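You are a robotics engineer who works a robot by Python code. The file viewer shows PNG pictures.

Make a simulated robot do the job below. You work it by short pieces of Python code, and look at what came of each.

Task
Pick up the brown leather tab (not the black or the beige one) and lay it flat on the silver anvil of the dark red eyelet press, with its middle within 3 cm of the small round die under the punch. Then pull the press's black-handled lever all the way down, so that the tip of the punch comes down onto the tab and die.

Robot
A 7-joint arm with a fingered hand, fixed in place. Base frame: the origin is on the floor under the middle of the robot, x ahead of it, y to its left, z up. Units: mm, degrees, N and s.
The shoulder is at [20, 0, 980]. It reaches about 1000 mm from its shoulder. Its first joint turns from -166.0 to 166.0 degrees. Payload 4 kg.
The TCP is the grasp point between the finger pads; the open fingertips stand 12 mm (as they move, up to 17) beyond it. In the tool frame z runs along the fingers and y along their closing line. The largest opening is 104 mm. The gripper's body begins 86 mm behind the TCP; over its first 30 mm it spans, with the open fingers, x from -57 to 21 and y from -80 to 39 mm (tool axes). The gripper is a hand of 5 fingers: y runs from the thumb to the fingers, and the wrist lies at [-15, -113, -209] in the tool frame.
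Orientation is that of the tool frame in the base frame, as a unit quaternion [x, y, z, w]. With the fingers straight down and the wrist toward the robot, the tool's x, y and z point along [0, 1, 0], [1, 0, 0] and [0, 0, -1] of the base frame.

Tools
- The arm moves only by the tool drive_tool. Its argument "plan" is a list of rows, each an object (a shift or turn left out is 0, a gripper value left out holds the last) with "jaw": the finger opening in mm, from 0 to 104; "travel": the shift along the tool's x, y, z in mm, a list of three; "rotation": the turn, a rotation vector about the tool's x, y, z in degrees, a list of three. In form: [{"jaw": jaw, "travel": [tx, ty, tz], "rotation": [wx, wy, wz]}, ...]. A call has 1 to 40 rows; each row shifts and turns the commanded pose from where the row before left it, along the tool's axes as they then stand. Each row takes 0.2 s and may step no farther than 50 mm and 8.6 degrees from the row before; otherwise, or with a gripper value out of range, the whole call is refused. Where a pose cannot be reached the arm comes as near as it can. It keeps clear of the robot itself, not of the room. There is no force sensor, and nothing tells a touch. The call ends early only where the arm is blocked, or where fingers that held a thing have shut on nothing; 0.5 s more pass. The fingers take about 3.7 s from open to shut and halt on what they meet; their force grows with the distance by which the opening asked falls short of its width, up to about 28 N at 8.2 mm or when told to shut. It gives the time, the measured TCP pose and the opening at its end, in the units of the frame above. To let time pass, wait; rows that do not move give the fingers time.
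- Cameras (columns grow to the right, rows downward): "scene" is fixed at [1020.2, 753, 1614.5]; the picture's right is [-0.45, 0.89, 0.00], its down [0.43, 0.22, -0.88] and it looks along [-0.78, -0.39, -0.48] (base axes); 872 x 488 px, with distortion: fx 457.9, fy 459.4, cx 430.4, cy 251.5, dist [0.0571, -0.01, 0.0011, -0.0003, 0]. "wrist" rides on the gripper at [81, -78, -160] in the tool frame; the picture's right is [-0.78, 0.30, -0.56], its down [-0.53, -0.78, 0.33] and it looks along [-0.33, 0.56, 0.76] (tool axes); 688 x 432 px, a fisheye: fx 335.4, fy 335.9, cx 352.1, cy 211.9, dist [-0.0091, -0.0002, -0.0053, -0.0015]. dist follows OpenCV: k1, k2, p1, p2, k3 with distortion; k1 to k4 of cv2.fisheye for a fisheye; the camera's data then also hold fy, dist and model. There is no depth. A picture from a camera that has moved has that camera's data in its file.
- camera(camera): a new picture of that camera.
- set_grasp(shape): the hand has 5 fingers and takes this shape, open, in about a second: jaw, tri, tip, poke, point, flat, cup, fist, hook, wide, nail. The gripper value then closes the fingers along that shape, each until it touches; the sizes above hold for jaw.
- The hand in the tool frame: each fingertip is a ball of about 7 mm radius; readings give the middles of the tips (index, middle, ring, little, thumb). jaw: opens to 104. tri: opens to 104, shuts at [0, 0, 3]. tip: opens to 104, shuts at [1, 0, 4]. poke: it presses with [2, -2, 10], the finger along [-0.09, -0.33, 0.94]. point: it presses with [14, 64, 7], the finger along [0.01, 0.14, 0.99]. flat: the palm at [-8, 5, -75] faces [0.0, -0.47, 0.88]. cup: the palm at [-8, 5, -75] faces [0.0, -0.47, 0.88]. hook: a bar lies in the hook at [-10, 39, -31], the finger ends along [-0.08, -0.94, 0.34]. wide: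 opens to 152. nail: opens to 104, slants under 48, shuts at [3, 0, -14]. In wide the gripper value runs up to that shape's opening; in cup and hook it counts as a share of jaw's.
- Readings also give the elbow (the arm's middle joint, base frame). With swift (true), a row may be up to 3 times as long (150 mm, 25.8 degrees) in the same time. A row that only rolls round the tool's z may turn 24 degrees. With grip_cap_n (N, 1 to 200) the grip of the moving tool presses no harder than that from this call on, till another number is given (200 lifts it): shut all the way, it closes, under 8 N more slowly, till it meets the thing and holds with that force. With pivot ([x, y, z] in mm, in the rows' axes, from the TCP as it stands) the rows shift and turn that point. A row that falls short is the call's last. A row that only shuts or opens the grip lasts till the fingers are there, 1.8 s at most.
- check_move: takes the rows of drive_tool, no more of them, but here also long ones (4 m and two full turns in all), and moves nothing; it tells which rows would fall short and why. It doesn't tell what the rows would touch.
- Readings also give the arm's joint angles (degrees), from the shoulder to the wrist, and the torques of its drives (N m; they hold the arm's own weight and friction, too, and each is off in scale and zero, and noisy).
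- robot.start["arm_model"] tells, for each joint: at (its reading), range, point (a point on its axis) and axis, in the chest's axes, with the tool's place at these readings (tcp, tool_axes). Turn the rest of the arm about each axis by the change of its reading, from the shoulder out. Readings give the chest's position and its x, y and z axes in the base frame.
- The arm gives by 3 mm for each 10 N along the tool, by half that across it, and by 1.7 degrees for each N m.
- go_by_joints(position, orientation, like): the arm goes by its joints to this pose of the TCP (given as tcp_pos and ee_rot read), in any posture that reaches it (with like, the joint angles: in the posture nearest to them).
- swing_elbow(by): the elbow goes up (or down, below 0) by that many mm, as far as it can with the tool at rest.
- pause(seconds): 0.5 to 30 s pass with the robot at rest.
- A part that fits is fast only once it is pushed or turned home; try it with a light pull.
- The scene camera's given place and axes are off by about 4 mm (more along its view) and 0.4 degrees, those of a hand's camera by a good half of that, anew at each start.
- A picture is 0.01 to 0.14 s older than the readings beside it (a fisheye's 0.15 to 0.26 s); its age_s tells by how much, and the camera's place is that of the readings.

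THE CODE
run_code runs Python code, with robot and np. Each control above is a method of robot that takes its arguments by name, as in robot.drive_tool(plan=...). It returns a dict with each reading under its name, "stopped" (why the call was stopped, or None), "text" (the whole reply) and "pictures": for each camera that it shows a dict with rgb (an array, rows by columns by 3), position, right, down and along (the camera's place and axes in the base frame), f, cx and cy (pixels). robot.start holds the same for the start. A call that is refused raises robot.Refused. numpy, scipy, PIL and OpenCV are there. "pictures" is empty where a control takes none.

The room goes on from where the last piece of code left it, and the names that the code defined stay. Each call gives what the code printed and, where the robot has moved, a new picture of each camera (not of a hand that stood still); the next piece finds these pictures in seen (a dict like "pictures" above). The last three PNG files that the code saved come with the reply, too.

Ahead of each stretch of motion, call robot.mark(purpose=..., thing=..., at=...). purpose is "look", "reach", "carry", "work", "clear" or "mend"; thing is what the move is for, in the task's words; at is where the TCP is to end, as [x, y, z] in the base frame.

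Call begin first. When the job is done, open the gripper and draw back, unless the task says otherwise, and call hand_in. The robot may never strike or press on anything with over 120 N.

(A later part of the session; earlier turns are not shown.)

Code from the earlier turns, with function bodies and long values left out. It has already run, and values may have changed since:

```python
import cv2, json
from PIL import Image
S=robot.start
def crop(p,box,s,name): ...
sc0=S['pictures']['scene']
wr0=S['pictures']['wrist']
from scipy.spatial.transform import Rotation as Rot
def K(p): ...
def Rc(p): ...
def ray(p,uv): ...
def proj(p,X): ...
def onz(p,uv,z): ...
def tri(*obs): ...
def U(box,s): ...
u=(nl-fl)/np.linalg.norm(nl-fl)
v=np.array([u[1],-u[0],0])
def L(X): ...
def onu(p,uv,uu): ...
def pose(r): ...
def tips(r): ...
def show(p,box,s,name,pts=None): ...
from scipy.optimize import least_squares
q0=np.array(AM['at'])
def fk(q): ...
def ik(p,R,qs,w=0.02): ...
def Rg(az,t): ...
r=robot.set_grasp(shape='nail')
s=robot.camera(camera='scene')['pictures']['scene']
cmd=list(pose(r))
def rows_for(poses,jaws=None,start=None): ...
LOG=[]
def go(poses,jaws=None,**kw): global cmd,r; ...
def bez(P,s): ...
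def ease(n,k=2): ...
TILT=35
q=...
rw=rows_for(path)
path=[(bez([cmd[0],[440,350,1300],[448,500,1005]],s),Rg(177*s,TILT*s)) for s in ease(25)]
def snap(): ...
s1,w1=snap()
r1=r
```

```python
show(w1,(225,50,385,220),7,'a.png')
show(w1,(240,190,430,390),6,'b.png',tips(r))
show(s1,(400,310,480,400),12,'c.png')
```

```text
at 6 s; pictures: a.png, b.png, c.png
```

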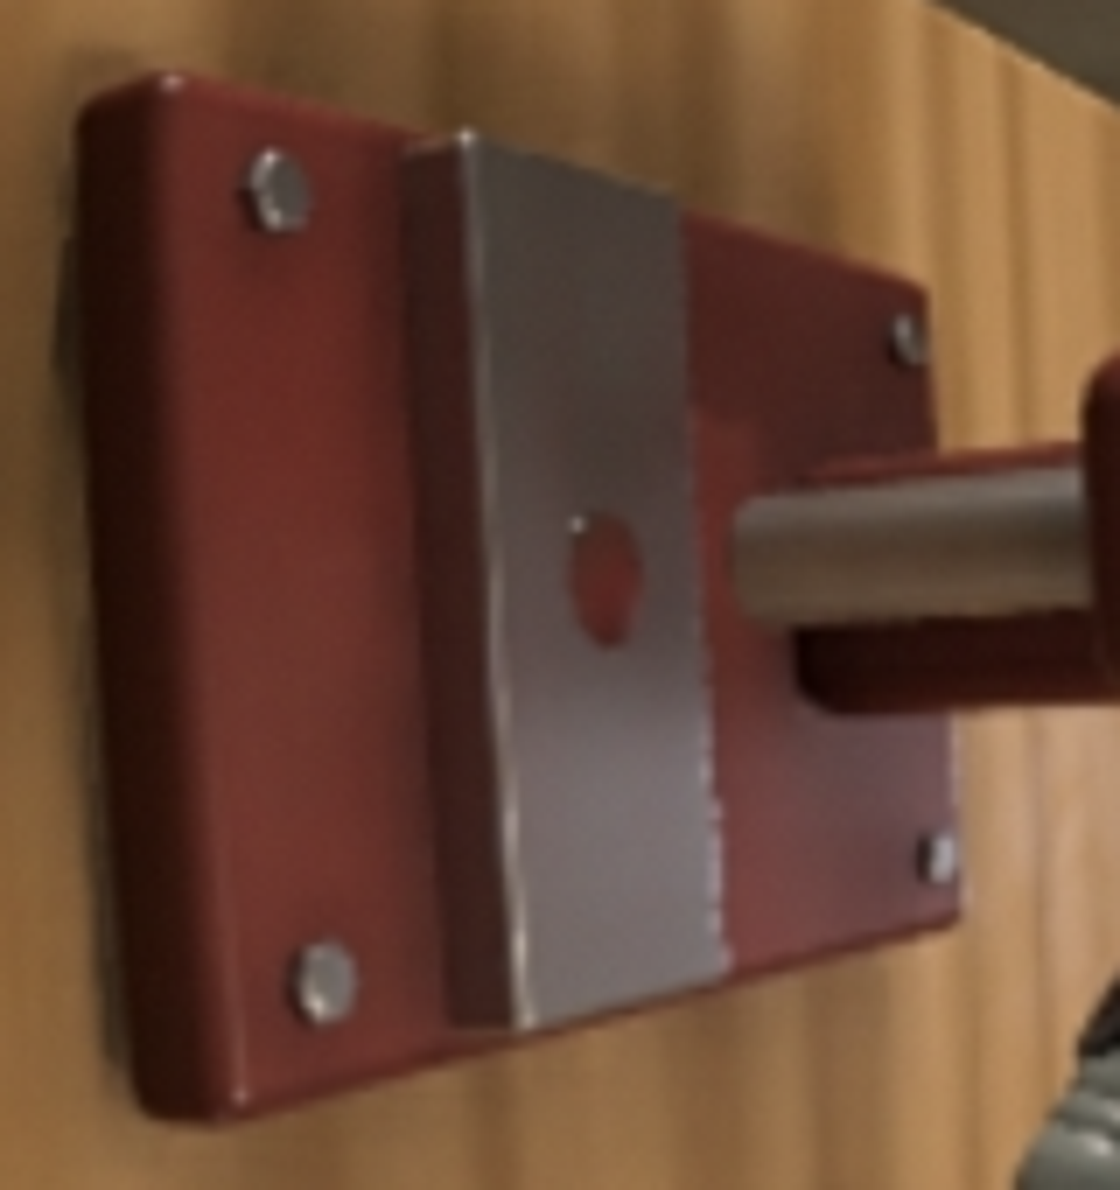

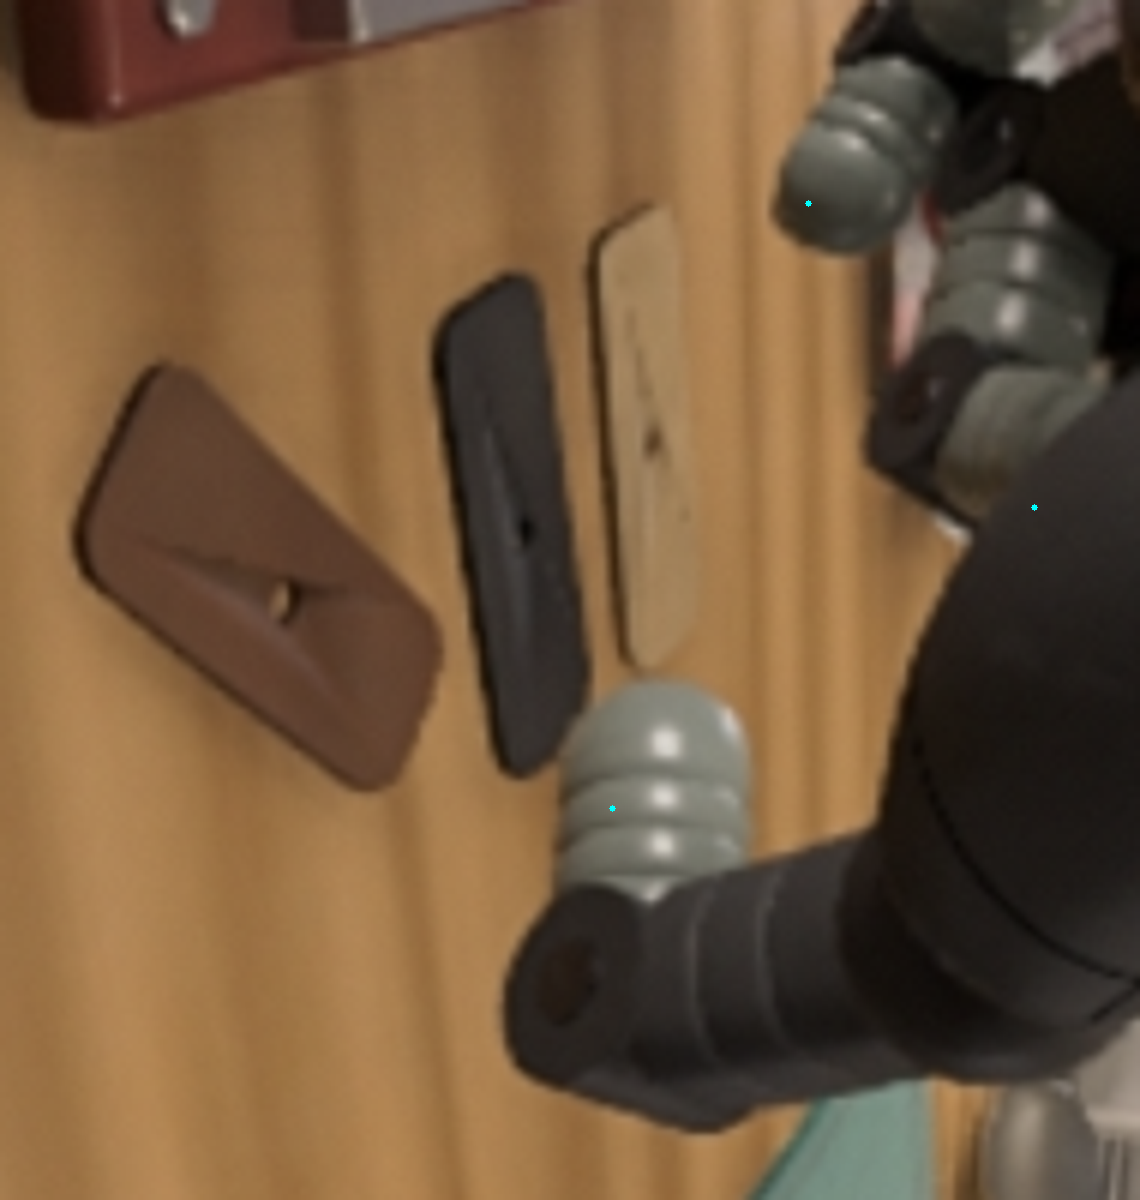

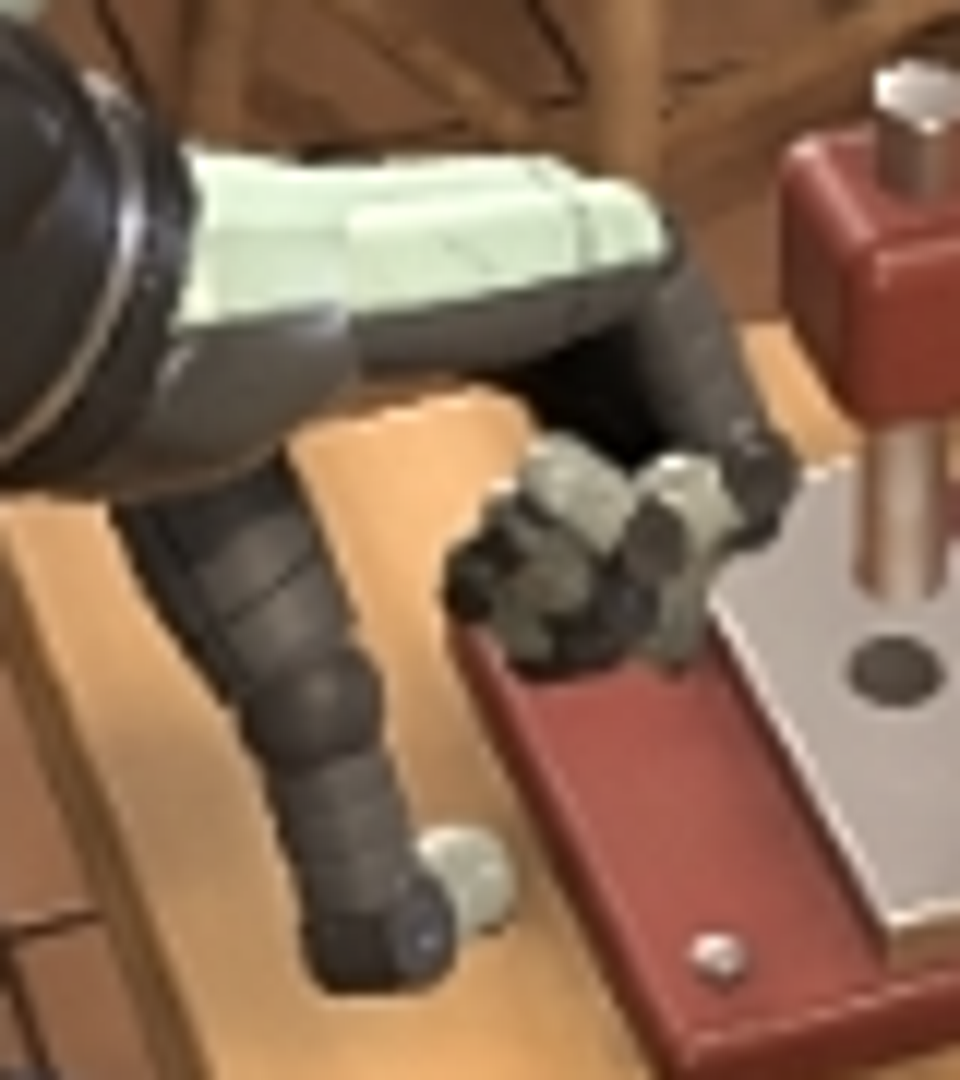

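```python
a0=U((455,390),10);b0=U((430,295),10);bw=U((0,100),7);a1=U((225,50),7);b1=U((240,190),6);f1=U((0,0),2)
views={'s':sc0,'w0':wr0,'w1':w1}
OB={'brown':{'s':a0(388,411),'w0':bw(346,287),'w1':b1(285,602)},
'black':{'s':a0(778,381),'w0':bw(148,282),'w1':b1(524,530)},
'beige':{'s':a0(1036,311),'w1':b1(652,440)},
'sn':{'s':b0(297,943),'w0':bw(423,551),'w1':a1(329,981)},
'sf':{'s':b0(150,649),'w0':bw(448,875),'w1':a1(283,190)},
'sb':{'s':b0(1027,763),'w1':a1(941,858)},
'die':{'s':b0(446,708),'w1':a1(606,577)},
'nl':{'s':b0(442,918),'w0':bw(335,526),'w1':a1(526,1027)},
'fl':{'s':b0(250,566),'w0':bw(362,926),'w1':a1(467,133)},
'nr':{'s':b0(658,863),'w1':a1(730,968)},
'fr':{'w0':bw(207,960),'w1':a1(680,200)},
'ram':{'s':b0(467,226),'w0':bw(130,513),'w1':f1(914,245)}}
def corr(p,x):
    p=dict(p);k=x[:6] if p['model']!='fisheye' else x[6:12]
    R=Rc(p);p['position']=p['position']+R@k[:3];R=R@Rot.from_rotvec(np.radians(k[3:])).as_matrix()
    p['right'],p['down'],p['along']=R.T;return p
def BA():
    names=list(OB);X0=np.array([tri(*[(views[k],uv) for k,uv in OB[n].items()])[0] for n in names])
    def f(x):
        X=dict(zip(names,x[12:].reshape(-1,3)));V={k:corr(p,x) for k,p in views.items()};e=[]
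        for n in names:
            for k,uv in OB[n].items(): e+=list((proj(V[k],X[n])[0]-uv)/0.4)
        for g in (['nl','fl','nr','fr','die'],['sn','sf','sb'],['brown','black','beige']):
            z=np.array([X[n][2] for n in g]);e+=list((z-z.mean())/0.3)
        return np.r_[e,x[:12]/np.array([4,4,6,.4,.4,.4,2.2,2.2,3,.22,.22,.22])]
    s=least_squares(f,np.r_[np.zeros(12),X0.ravel()]);C=np.sqrt(np.diag(np.linalg.inv(s.jac.T@s.jac)))
    print('cal',np.round(s.x[:12],2).tolist(),'rms',np.sqrt(np.mean(s.fun**2)))
    X=dict(zip(names,s.x[12:].reshape(-1,3)))
    for i,n in enumerate(names):print(n,X[n],C[12+3*i:15+3*i])
    return s.x[:12],X
cal,X=BA()
```

```text
cal [1.02, 0.07, -3.45, -0.36, -0.39, -0.82, 0.16, 2.12, -0.42, -0.28, -0.66, 0.45] rms 0.9062183747154547
brown [436.4 591.8 898.1] [0.8 1.6 2.6]
black [393.8 654.5 898.2] [1.  1.8 2.6]
beige [353.  693.6 897.9] [1.2 2.  2.6]
sn [387.5 500.3 915.3] [0.8 1.3 2.6]
sf [323.8 434.8 914.9] [0.9 1.1 2.6]
sb [266.4 615.9 915.1] [1.4 1.7 2.6]
die [318.1 503.2 923. ] [1.  1.3 2.5]
nl [374.5 525.6 923.2] [0.8 1.4 2.5]
fl [297.9 446.  922.6] [0.9 1.2 2.5]
nr [337.7 559.5 923.2] [1.  1.5 2.5]
fr [262.8 480.9 922.9] [1.  1.3 2.5]
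ram [ 320.7  501.4 1053. ] [0.9 1.3 2.3]
at 6 s; pictures: none, as the robot has not moved
```

```python
def ortho(p,c,z,half=70,s=6,e1=np.array([1.,0,0]),e2=np.array([0,1.,0])):
    g=(np.arange(2*half*s)+.5)/s-half
    A,B=np.meshgrid(g,-g);P=np.array([c[0],c[1],z])+A.reshape(-1,1)*e1+B.reshape(-1,1)*e2
    uv=proj(p,P).astype(np.float32).reshape(A.shape+(2,))
    im=cv2.remap(p['rgb'],uv[...,0],uv[...,1],cv2.INTER_CUBIC)
    for i in range(0,2*half*s,10*s):
        for j in range(0,2*half*s,10*s): cv2.circle(im,(i,j),3 if i==j==half*s else 1,(0,255,255),-1)
    return im
Image.fromarray(np.hstack([ortho(corr(p,cal),X['brown'],898.1) for p in (sc0,w1)])).save('a.png')
Image.fromarray(np.hstack([ortho(corr(p,cal),X['die'],923,e1=u,e2=-v) for p in (sc0,w1)])).save('b.png')
show(corr(w1,cal),(240,190,430,390),5,'c.png',tips(r))
```

```text
at 6 s; pictures: a.png, b.png, c.png
```

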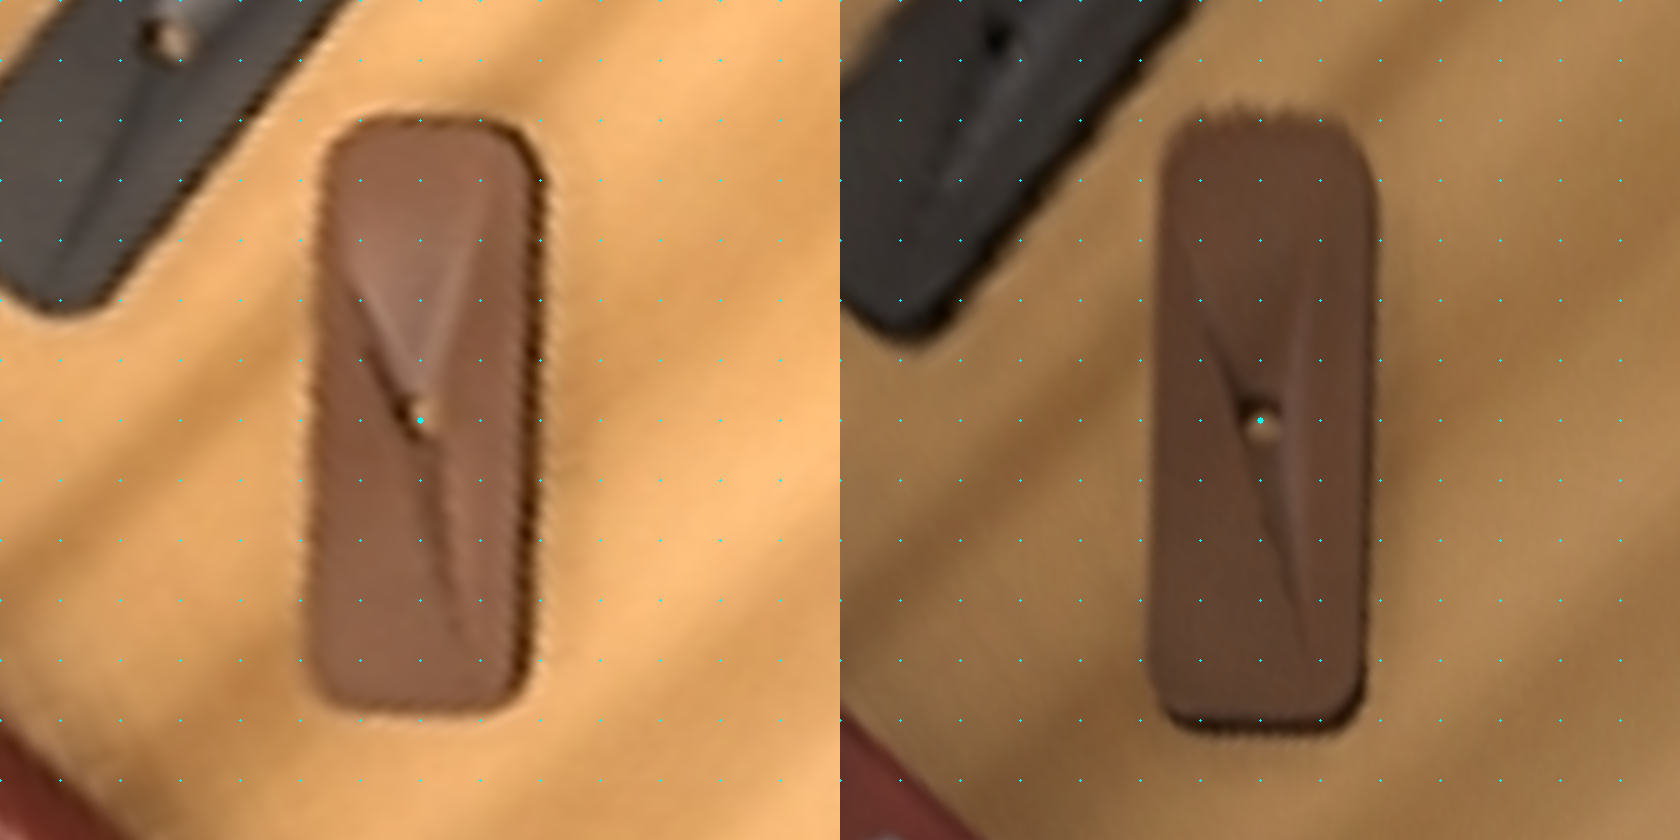

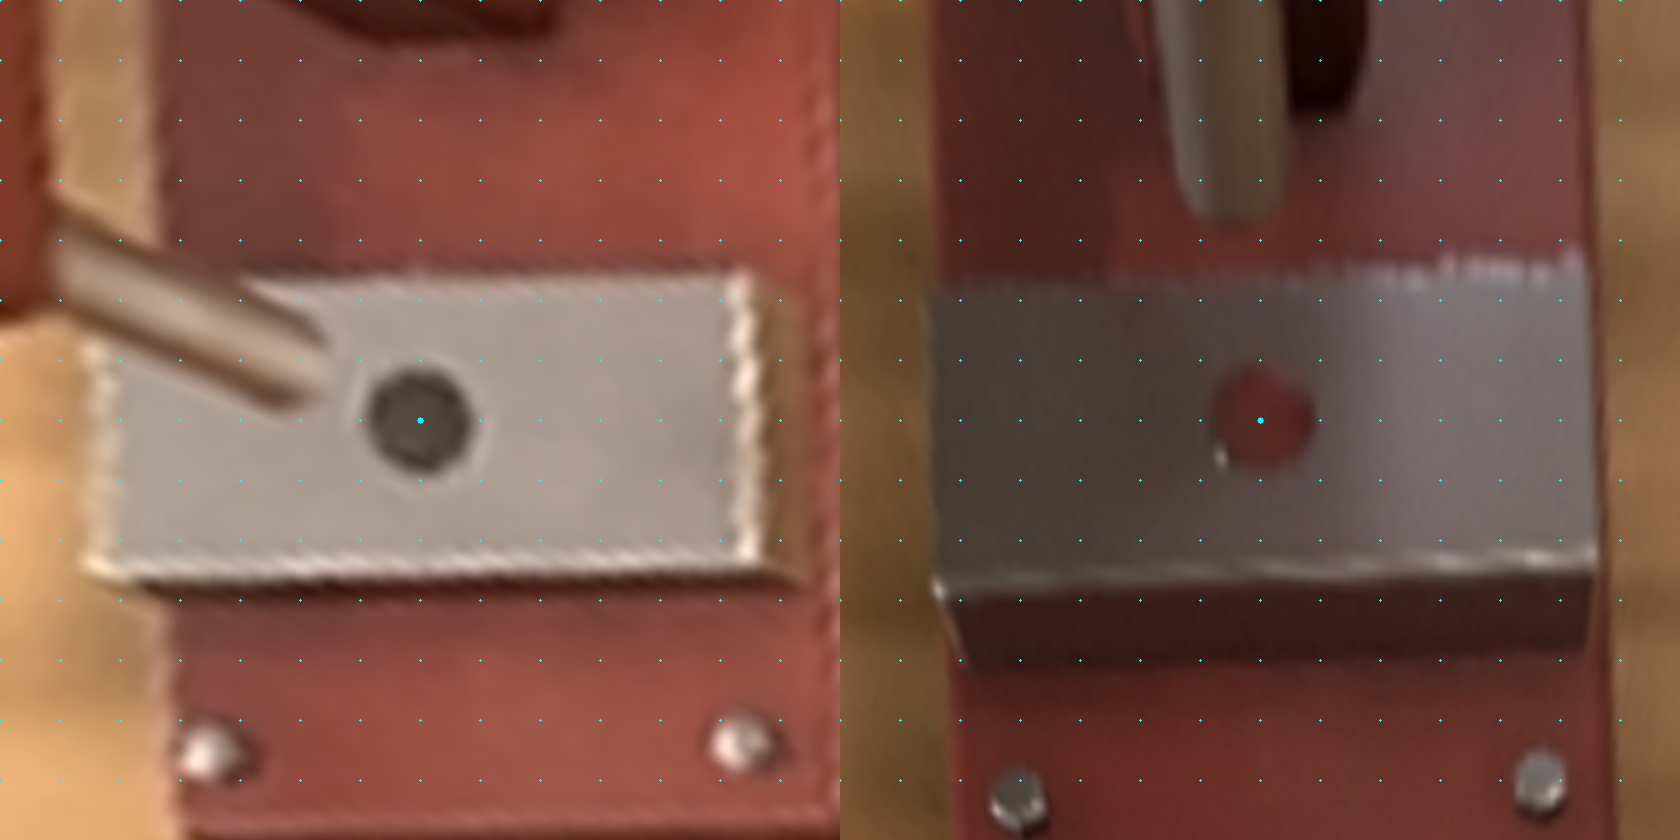

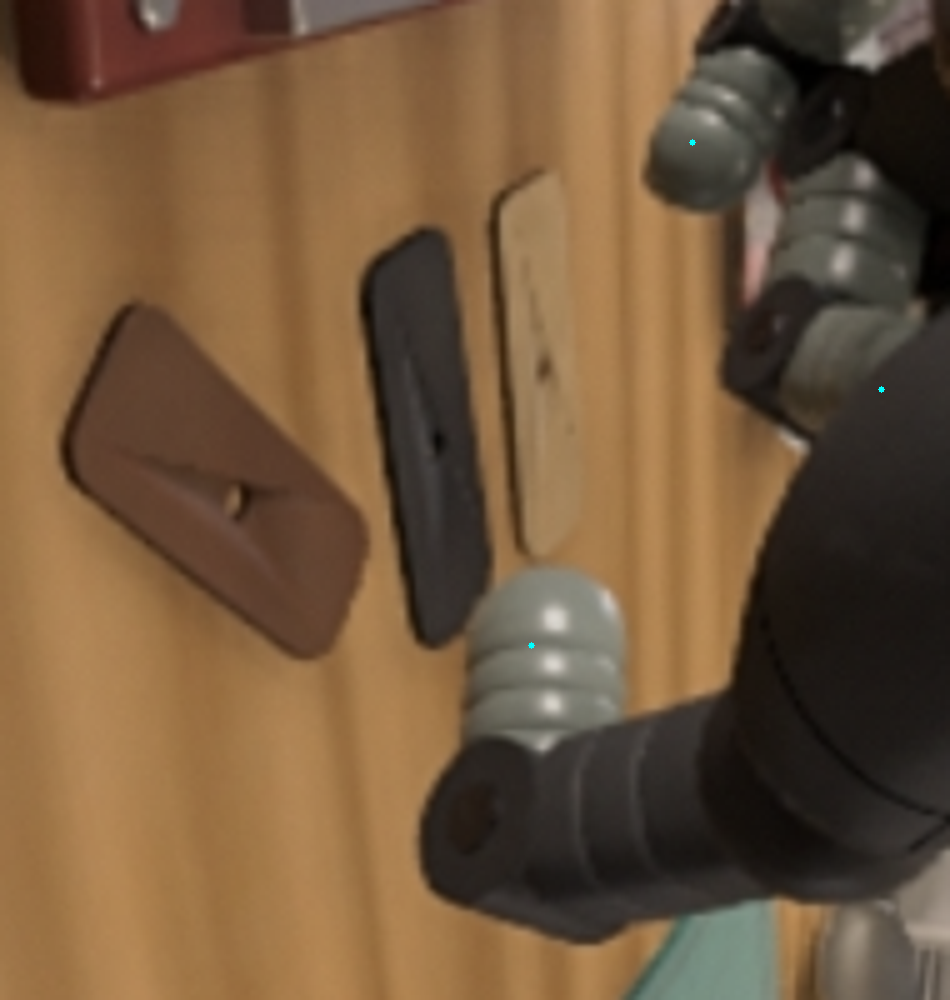

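```python
c1=U((400,310),12);p,R=pose(r)
for n,qs,qw in [('thumb IP',(380,935),(618,1005)),('thumb tip',(463,873),(655,775))]:
    Y,e=tri((corr(s1,cal),c1(*qs)),(corr(w1,cal),b1(*qw)));print(n,R.T@(Y-p),e)
o,d=ray(corr(w1,cal),b1(842,188));o=R.T@(o-p);d=R.T@d
print('index on x=1',o+d*(1-o[0])/d[0])
o,d=ray(corr(w1,cal),b1(655,775));o=R.T@(o-p);d=R.T@d
print('thumb on x=0',o+d*(0-o[0])/d[0], 'radius',95/6/335*(0-o[0])/d[0])
show(wr0,(295,335,355,395),14,'a.png')
show(wr0,(350,170,420,235),14,'b.png')
```

```text
thumb IP [ -4.4 -51.7 -13.9] [0.9 0.9]
thumb tip [ -3.5 -30.6  -8.9] [1.1 1.1]
index on x=1 [  1.   28.  -17.7]
thumb on x=0 [  0.  -32.1 -16.4] radius 8.006805622264581
at 6 s; pictures: a.png, b.png
```

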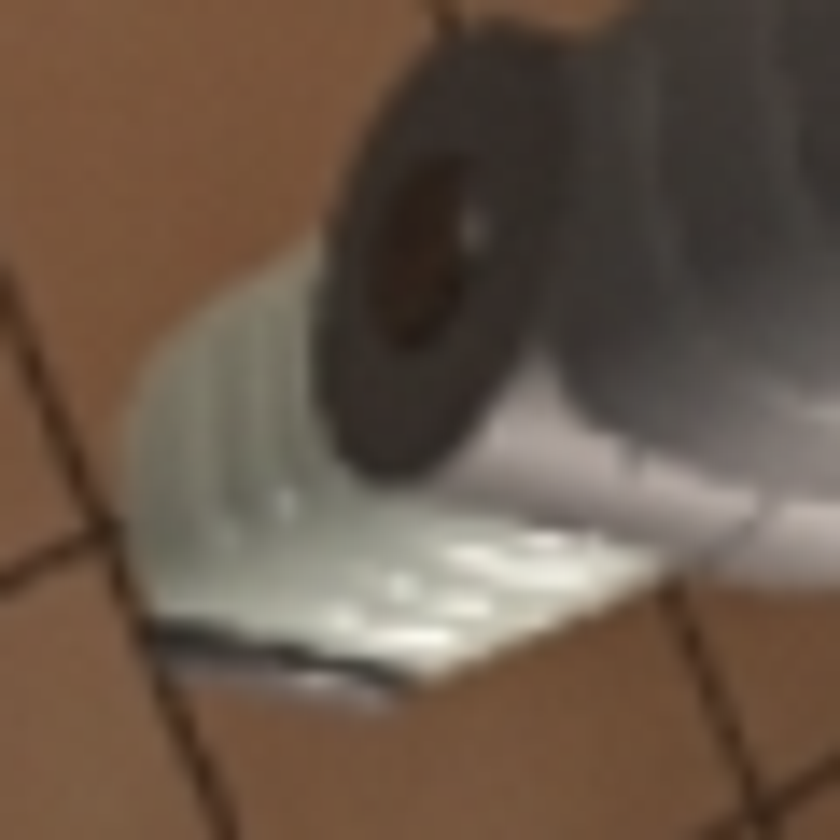

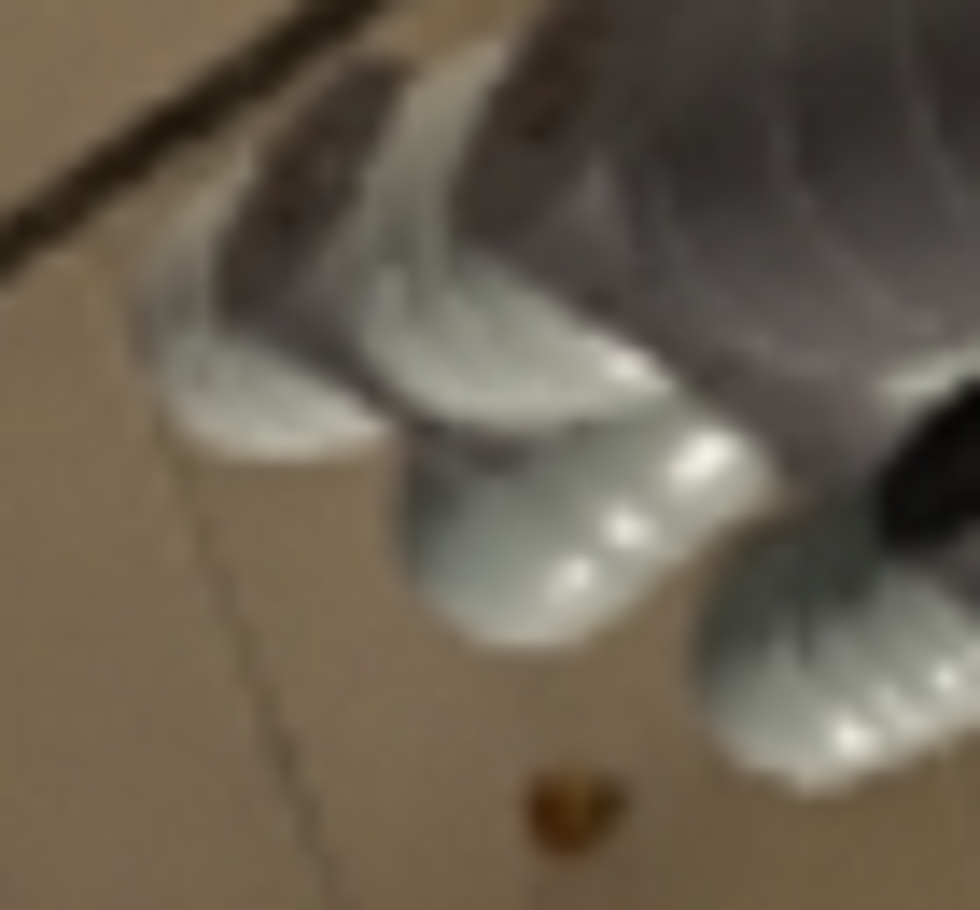

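```python
die=X['die'].copy();ang=46.3;u=np.array([np.cos(np.radians(ang)),np.sin(np.radians(ang)),0]);v=np.array([u[1],-u[0],0])
from scipy.spatial.transform import Slerp
def seg(P,Q,n,via=(),start=None,k=2):
    p,R=start or cmd;sl=Slerp([0,1],Rot.from_matrix([R,Q]))
    return [(bez([p,*via,P],s),sl(min(s,1)).as_matrix()) for s in ease(n,k)]
TILT=30;PIN=np.array([.75,-.4,-14.4]);RP=Rg(178.3,TILT)
G=np.array([435.4,556.8,903])-RP@PIN;print(G)
robot.mark(purpose='reach',thing='brown leather tab',at=G.tolist())
go(seg(G+[0,0,14],RP,6,via=[G+[0,-5,50]]))
s2,w2=snap();r2=r
show(corr(s2,cal),(430,370,560,460),9,'a.png',tips(r))
show(corr(w2,cal),(250,190,440,390),6,'b.png',[X['brown'],X['black'],X['beige']])
show(corr(w2,cal),(250,0,440,200),6,'c.png',list(X.values()))
```

```text
[435.2 564.7 890.9]
clock: 7.9
tcp_pos: [434.1, 564.5, 905.7]
ee_rot: [-0.672, 0.693, 0.181, 0.187]
finger_gap: 47.2
shape: nail
fingertips: [[1.2, 31.1, -14.7], [-9.1, -4.6, -46.7], [-25.2, -6.9, -55.3], [-36.1, -8.4, -62.1], [0.3, -31.9, -14.0]]
joint angles: [-23.5, 71.0, 63.4, 40.4, -11.4, 85.8, -132.1]
joint torques: [-0.26, -28.78, 5.93, -6.26, 0.7, 0.03, -0.01]
elbow: [349.0, 145.7, 1105.3]
joints allow a turn about the tool's z of: [360.0, -50.0]
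chest position: [-0.6, -0.7, 980.4]
chest axes: [[1.0, 0.0, 0.0], [0.0, 1.0, 0.0], [0.0, 0.0, 1.0]]
stopped None err [-1.1 -0.2  0.8] [ 0.2 -0.  -0.1]
at 8 s; pictures: scene, wrist, a.png, b.png, c.png
```

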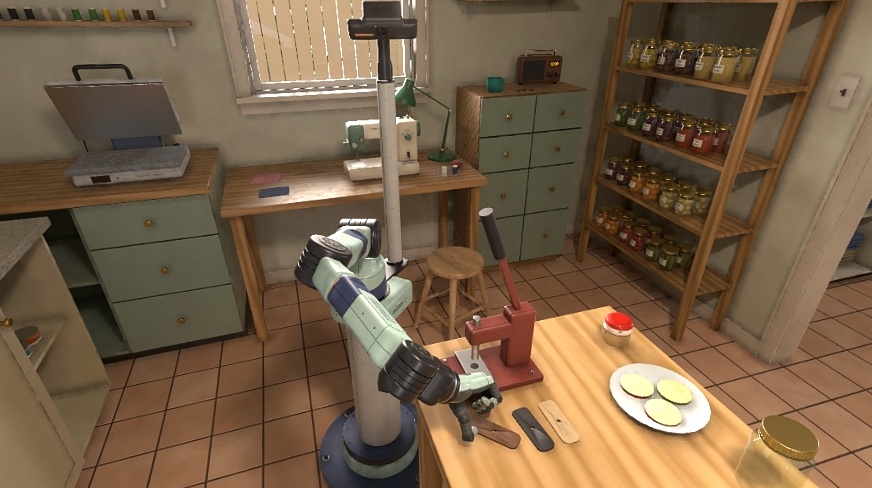

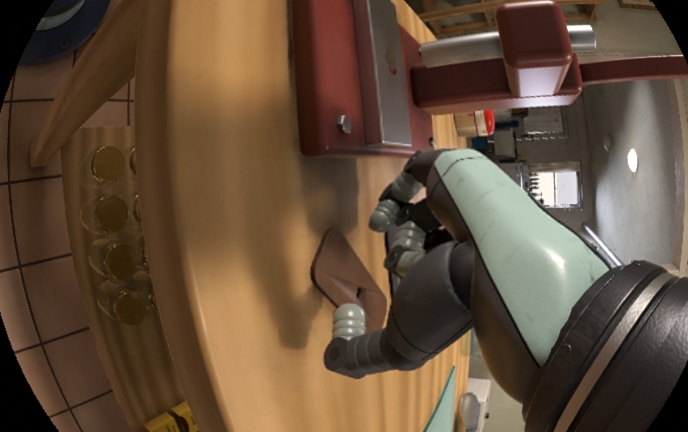

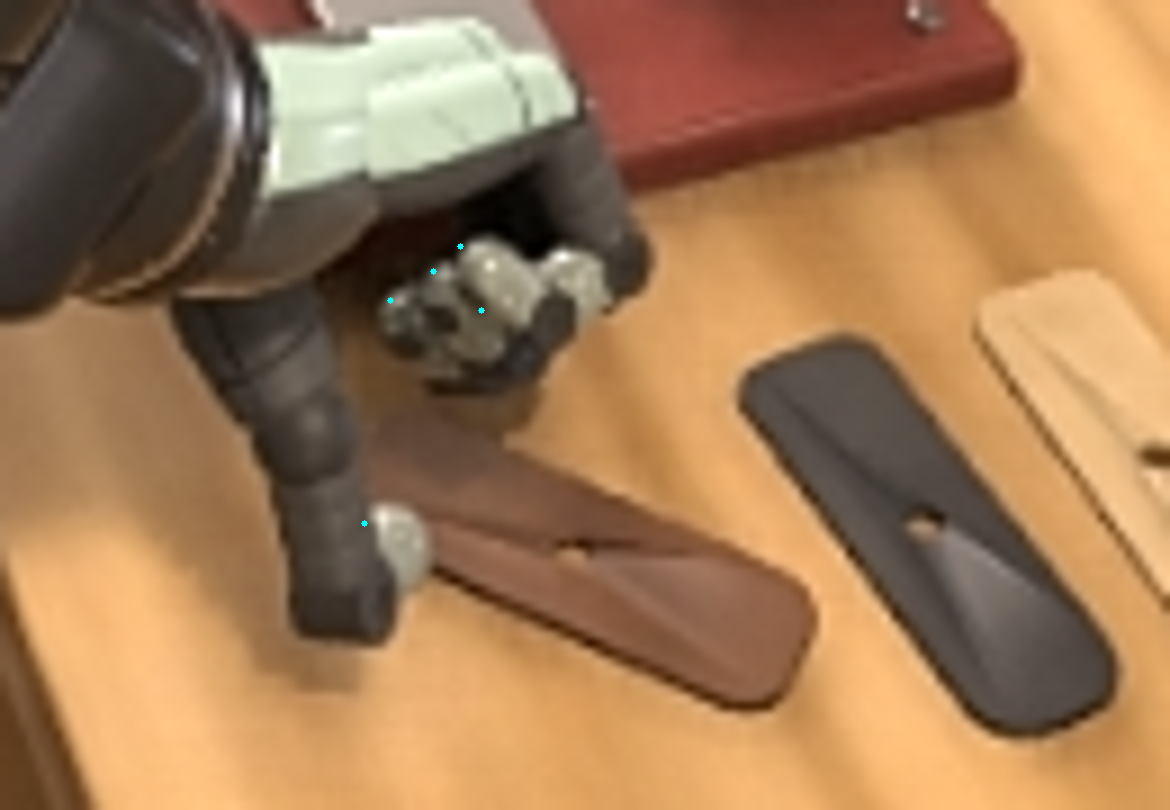

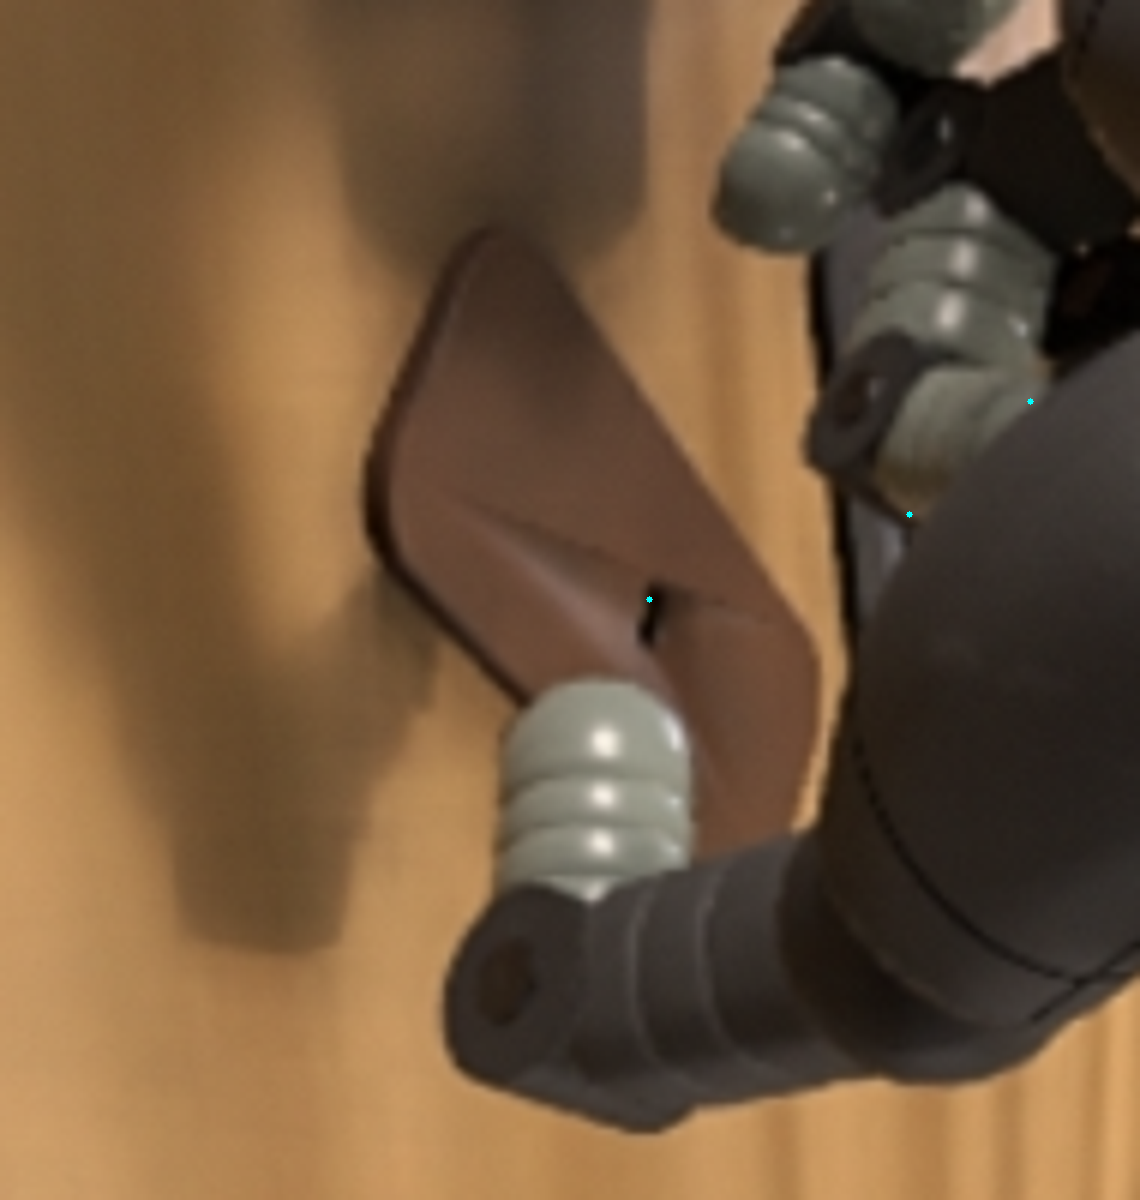

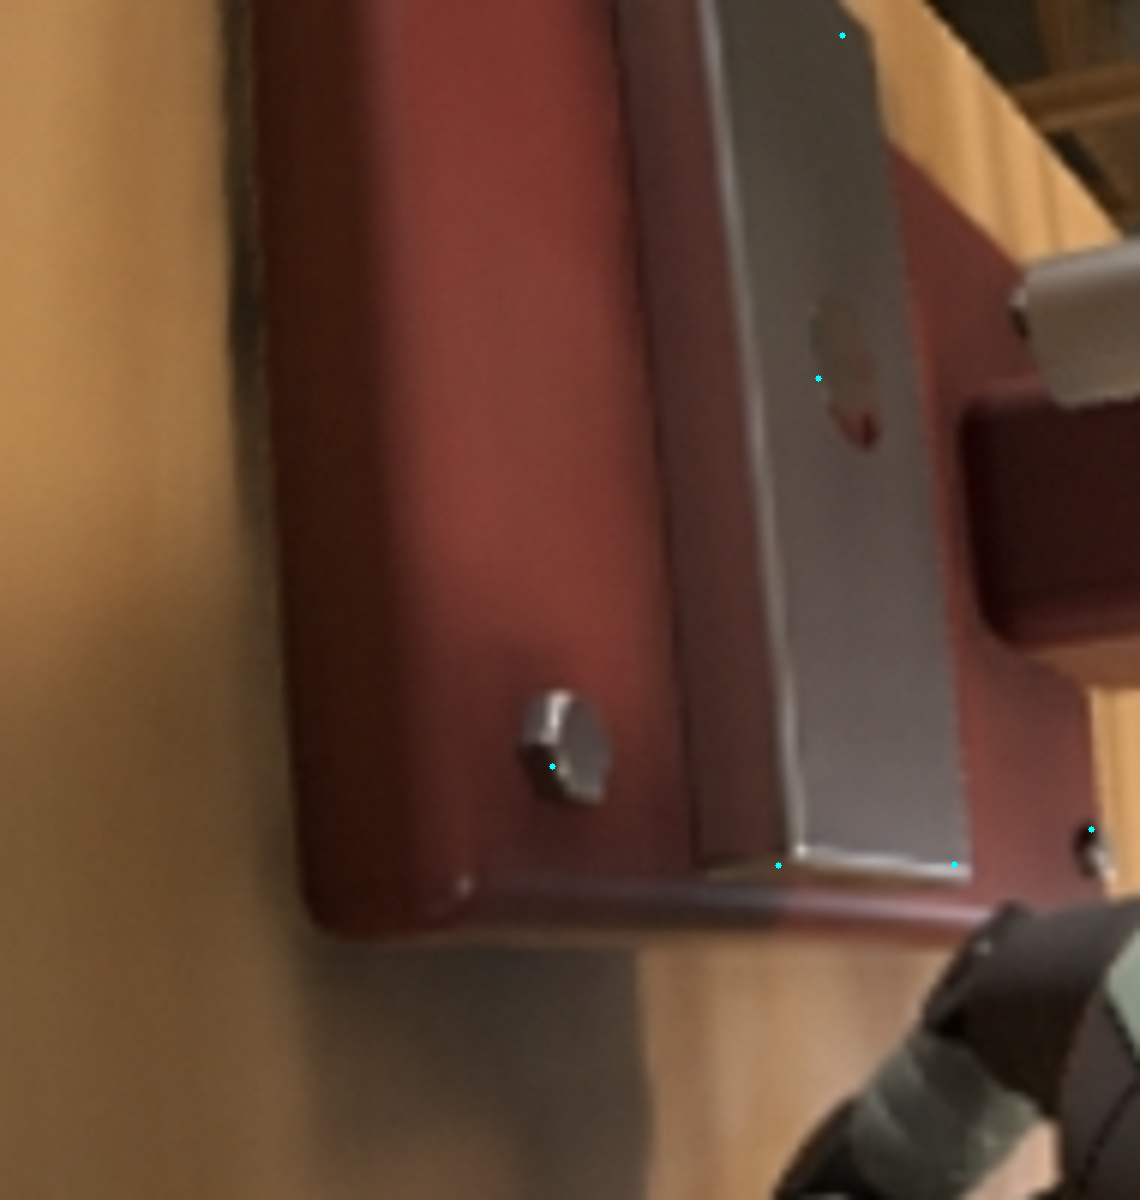

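```python
b2=U((250,190),6);c2=U((250,0),6);a2=U((430,370),9)
views['w2']=w2
OB['brown']['w2']=b2(650,614);OB['sn']['w2']=c2(584,746);OB['sb']['w2']=c2(1100,850);OB['die']['w2']=c2(846,372)
OB['nl']['w2']=c2(800,852);OB['nr']['w2']=c2(968,872);OB['fr']['w2']=c2(872,32);OB['ram']['w2']=(593.5,37.5)
def corr2(p,k,i=None):
    p=dict(p);R=Rc(p);p['position']=p['position']+R@k[:3];R=R@Rot.from_rotvec(np.radians(k[3:6])).as_matrix()
    p['right'],p['down'],p['along']=R.T
    if i is not None: p['f']*=1+i[0]/100;p['fy']*=1+i[0]/100;p['cx']+=i[1];p['cy']+=i[2]
    return p
TIPOB=[('s',tips(S)[4],U((240,70),10)(783,630)),('s',tips(r1)[4],c1(463,873)),('s',tips(r2)[4],a2(392,545))]
def BA2(si=1.,sv=1.):
    names=list(OB);X0=np.array([tri(*[(views[k],uv) for k,uv in OB[n].items()])[0] for n in names]);W=[k for k in views if k!='s'];m=18+6*len(W)
    def cams(x):
        V={'s':corr2(sc0,x[:6],x[12:15])}
        for i,k in enumerate(W):V[k]=corr2(views[k],x[6:12]+x[18+6*i:24+6*i],x[15:18])
        return V
    sg=np.r_[4,4,6,.4,.4,.4,2.2,2.2,3,.22,.22,.22,np.array([.5,2,2]*2)*si,np.array([.7,.7,.7,.12,.12,.12]*len(W))*sv]
    def f(x):
        X=dict(zip(names,x[m:].reshape(-1,3)));V=cams(x);e=[]
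        for n in names:
            for k,uv in OB[n].items(): e+=list((proj(V[k],X[n])[0]-uv)/0.5)
        for k,P,uv in TIPOB:e+=list((proj(V[k],P)[0]-uv)/1.)
        for g in (['nl','fl','nr','fr','die'],['sn','sf','sb'],['brown','black','beige']):
            z=np.array([X[n][2] for n in g]);e+=list((z-z.mean())/0.3)
        e+=list((X['ram']-X['die'])[:2]/.4)
        return np.r_[e,x[:m]/sg]
    s=least_squares(f,np.r_[np.zeros(m),X0.ravel()]);C=np.sqrt(np.diag(np.linalg.inv(s.jac.T@s.jac)))
    print('cal',np.round(s.x[:m],2).reshape(-1,6).tolist(),'cost',2*s.cost,len(s.fun)-len(s.x))
    X=dict(zip(names,s.x[m:].reshape(-1,3)))
    for i,n in enumerate(names):
        if n in('brown','die','nl','fl','ram'):print(n,X[n],C[m+3*i:m+3+3*i])
    return s.x[:m],X,cams(s.x)
BA2(.01,1);BA2(1,.1);cal2,X,V=BA2(1,1)
```

```text
cal [[0.33, -1.62, -0.63, -0.2, -0.44, -0.22], [0.05, -0.23, -1.77, -0.28, -0.29, 0.36], [-0.0, 0.0, -0.0, -0.0, 0.0, -0.0], [-0.17, -0.03, 0.11, 0.07, -0.04, -0.09], [0.74, -0.23, -1.1, -0.27, -0.11, 0.42], [-0.56, 0.23, 0.89, 0.12, 0.07, -0.23]] cost 106.71694734992703 61
brown [437.4 586.3 902.6] [1.  1.2 1.5]
die [321.5 498.6 928.9] [1.1 0.9 1.4]
nl [375.9 520.2 928.7] [1.1 1.  1.4]
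fl [300.3 442.6 928.4] [1.1 0.9 1.4]
ram [ 321.8  498.4 1056.7] [1.  0.9 1.3]
cal [[-0.13, -2.89, 0.31, -0.1, -0.35, -0.26], [-1.32, -3.32, 3.15, -0.4, 0.16, 0.48], [-0.24, 0.09, -1.75, -0.82, 2.12, -2.8], [-0.0, -0.0, 0.0, 0.0, -0.0, -0.0], [0.05, 0.03, -0.01, -0.01, 0.0, 0.01], [-0.05, -0.03, 0.01, 0.01, -0.0, -0.01]] cost 165.67818476976078 61
brown [436.1 586.9 901. ] [0.8 1.1 1.3]
die [320.5 499.4 927.4] [0.8 0.8 1.2]
nl [374.5 520.8 927.1] [0.8 0.9 1.2]
fl [299.7 443.6 926.5] [0.8 0.8 1.2]
ram [ 320.8  499.1 1054.4] [0.8 0.8 1.2]
cal [[-0.03, -1.99, -0.43, -0.1, -0.36, -0.23], [0.23, -1.12, 0.16, -0.14, -0.01, 0.43], [-0.17, 0.23, -0.91, -0.45, 1.74, -1.9], [-0.09, -0.06, 0.23, 0.07, 0.03, -0.05], [0.7, -0.3, -0.96, -0.24, -0.1, 0.41], [-0.58, 0.24, 0.74, 0.12, 0.07, -0.23]] cost 99.1801979688529 61
brown [436.8 586.8 902.2] [1.1 1.3 1.5]
die [320.8 499.1 928.7] [1.1 0.9 1.4]
nl [375.3 520.7 928.4] [1.1 1.  1.4]
fl [299.6 443.1 928.1] [1.2 1.  1.5]
ram [ 321.2  499.  1056.5] [1.1 1.  1.4]
at 8 s; pictures: none, as the robot has not moved
```

```python
die=X['die'].copy();ang=45.7;u=np.array([np.cos(np.radians(ang)),np.sin(np.radians(ang)),0]);v=np.array([u[1],-u[0],0])
G=np.array([436.0,553.0,906.3])-RP@PIN;print(G)
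robot.mark(purpose='reach',thing='brown leather tab',at=G.tolist())
go(seg(G,RP,3,via=[G+[0,0,4]],k=0))
s3,w3=snap();r3=r
def CS(s): return corr2(s,cal2[:6],cal2[12:15])
def CW(w): return corr2(w,cal2[6:12],cal2[15:18])
show(CS(s3),(430,370,560,460),9,'a.png',tips(r))
show(CW(w3),(250,190,440,390),6,'b.png',[X['brown'],*tips(r)])
```

```text
[435.8 560.9 894.2]
clock: 8.8
tcp_pos: [435.4, 560.9, 897.8]
ee_rot: [-0.671, 0.693, 0.182, 0.187]
finger_gap: 47.2
shape: nail
fingertips: [[1.2, 31.1, -14.7], [-9.1, -4.6, -46.7], [-25.2, -6.9, -55.3], [-36.1, -8.4, -62.1], [0.5, -31.4, -15.2]]
joint angles: [-22.7, 71.3, 63.2, 41.8, -11.4, 84.7, -132.6]
joint torques: [0.25, -25.03, 4.36, -4.44, 0.22, -0.09, 0.01]
elbow: [350.4, 138.2, 1105.0]
joints allow a turn about the tool's z of: [360.0, -50.0]
chest position: [-0.7, -0.8, 980.4]
chest axes: [[1.0, 0.0, 0.0001], [0.0, 1.0, 0.0001], [-0.0001, -0.0001, 1.0]]
stopped None err [-0.4  0.   3.6] [ 0.3  0.1 -0.1]
at 9 s; pictures: scene, wrist, a.png, b.png
```

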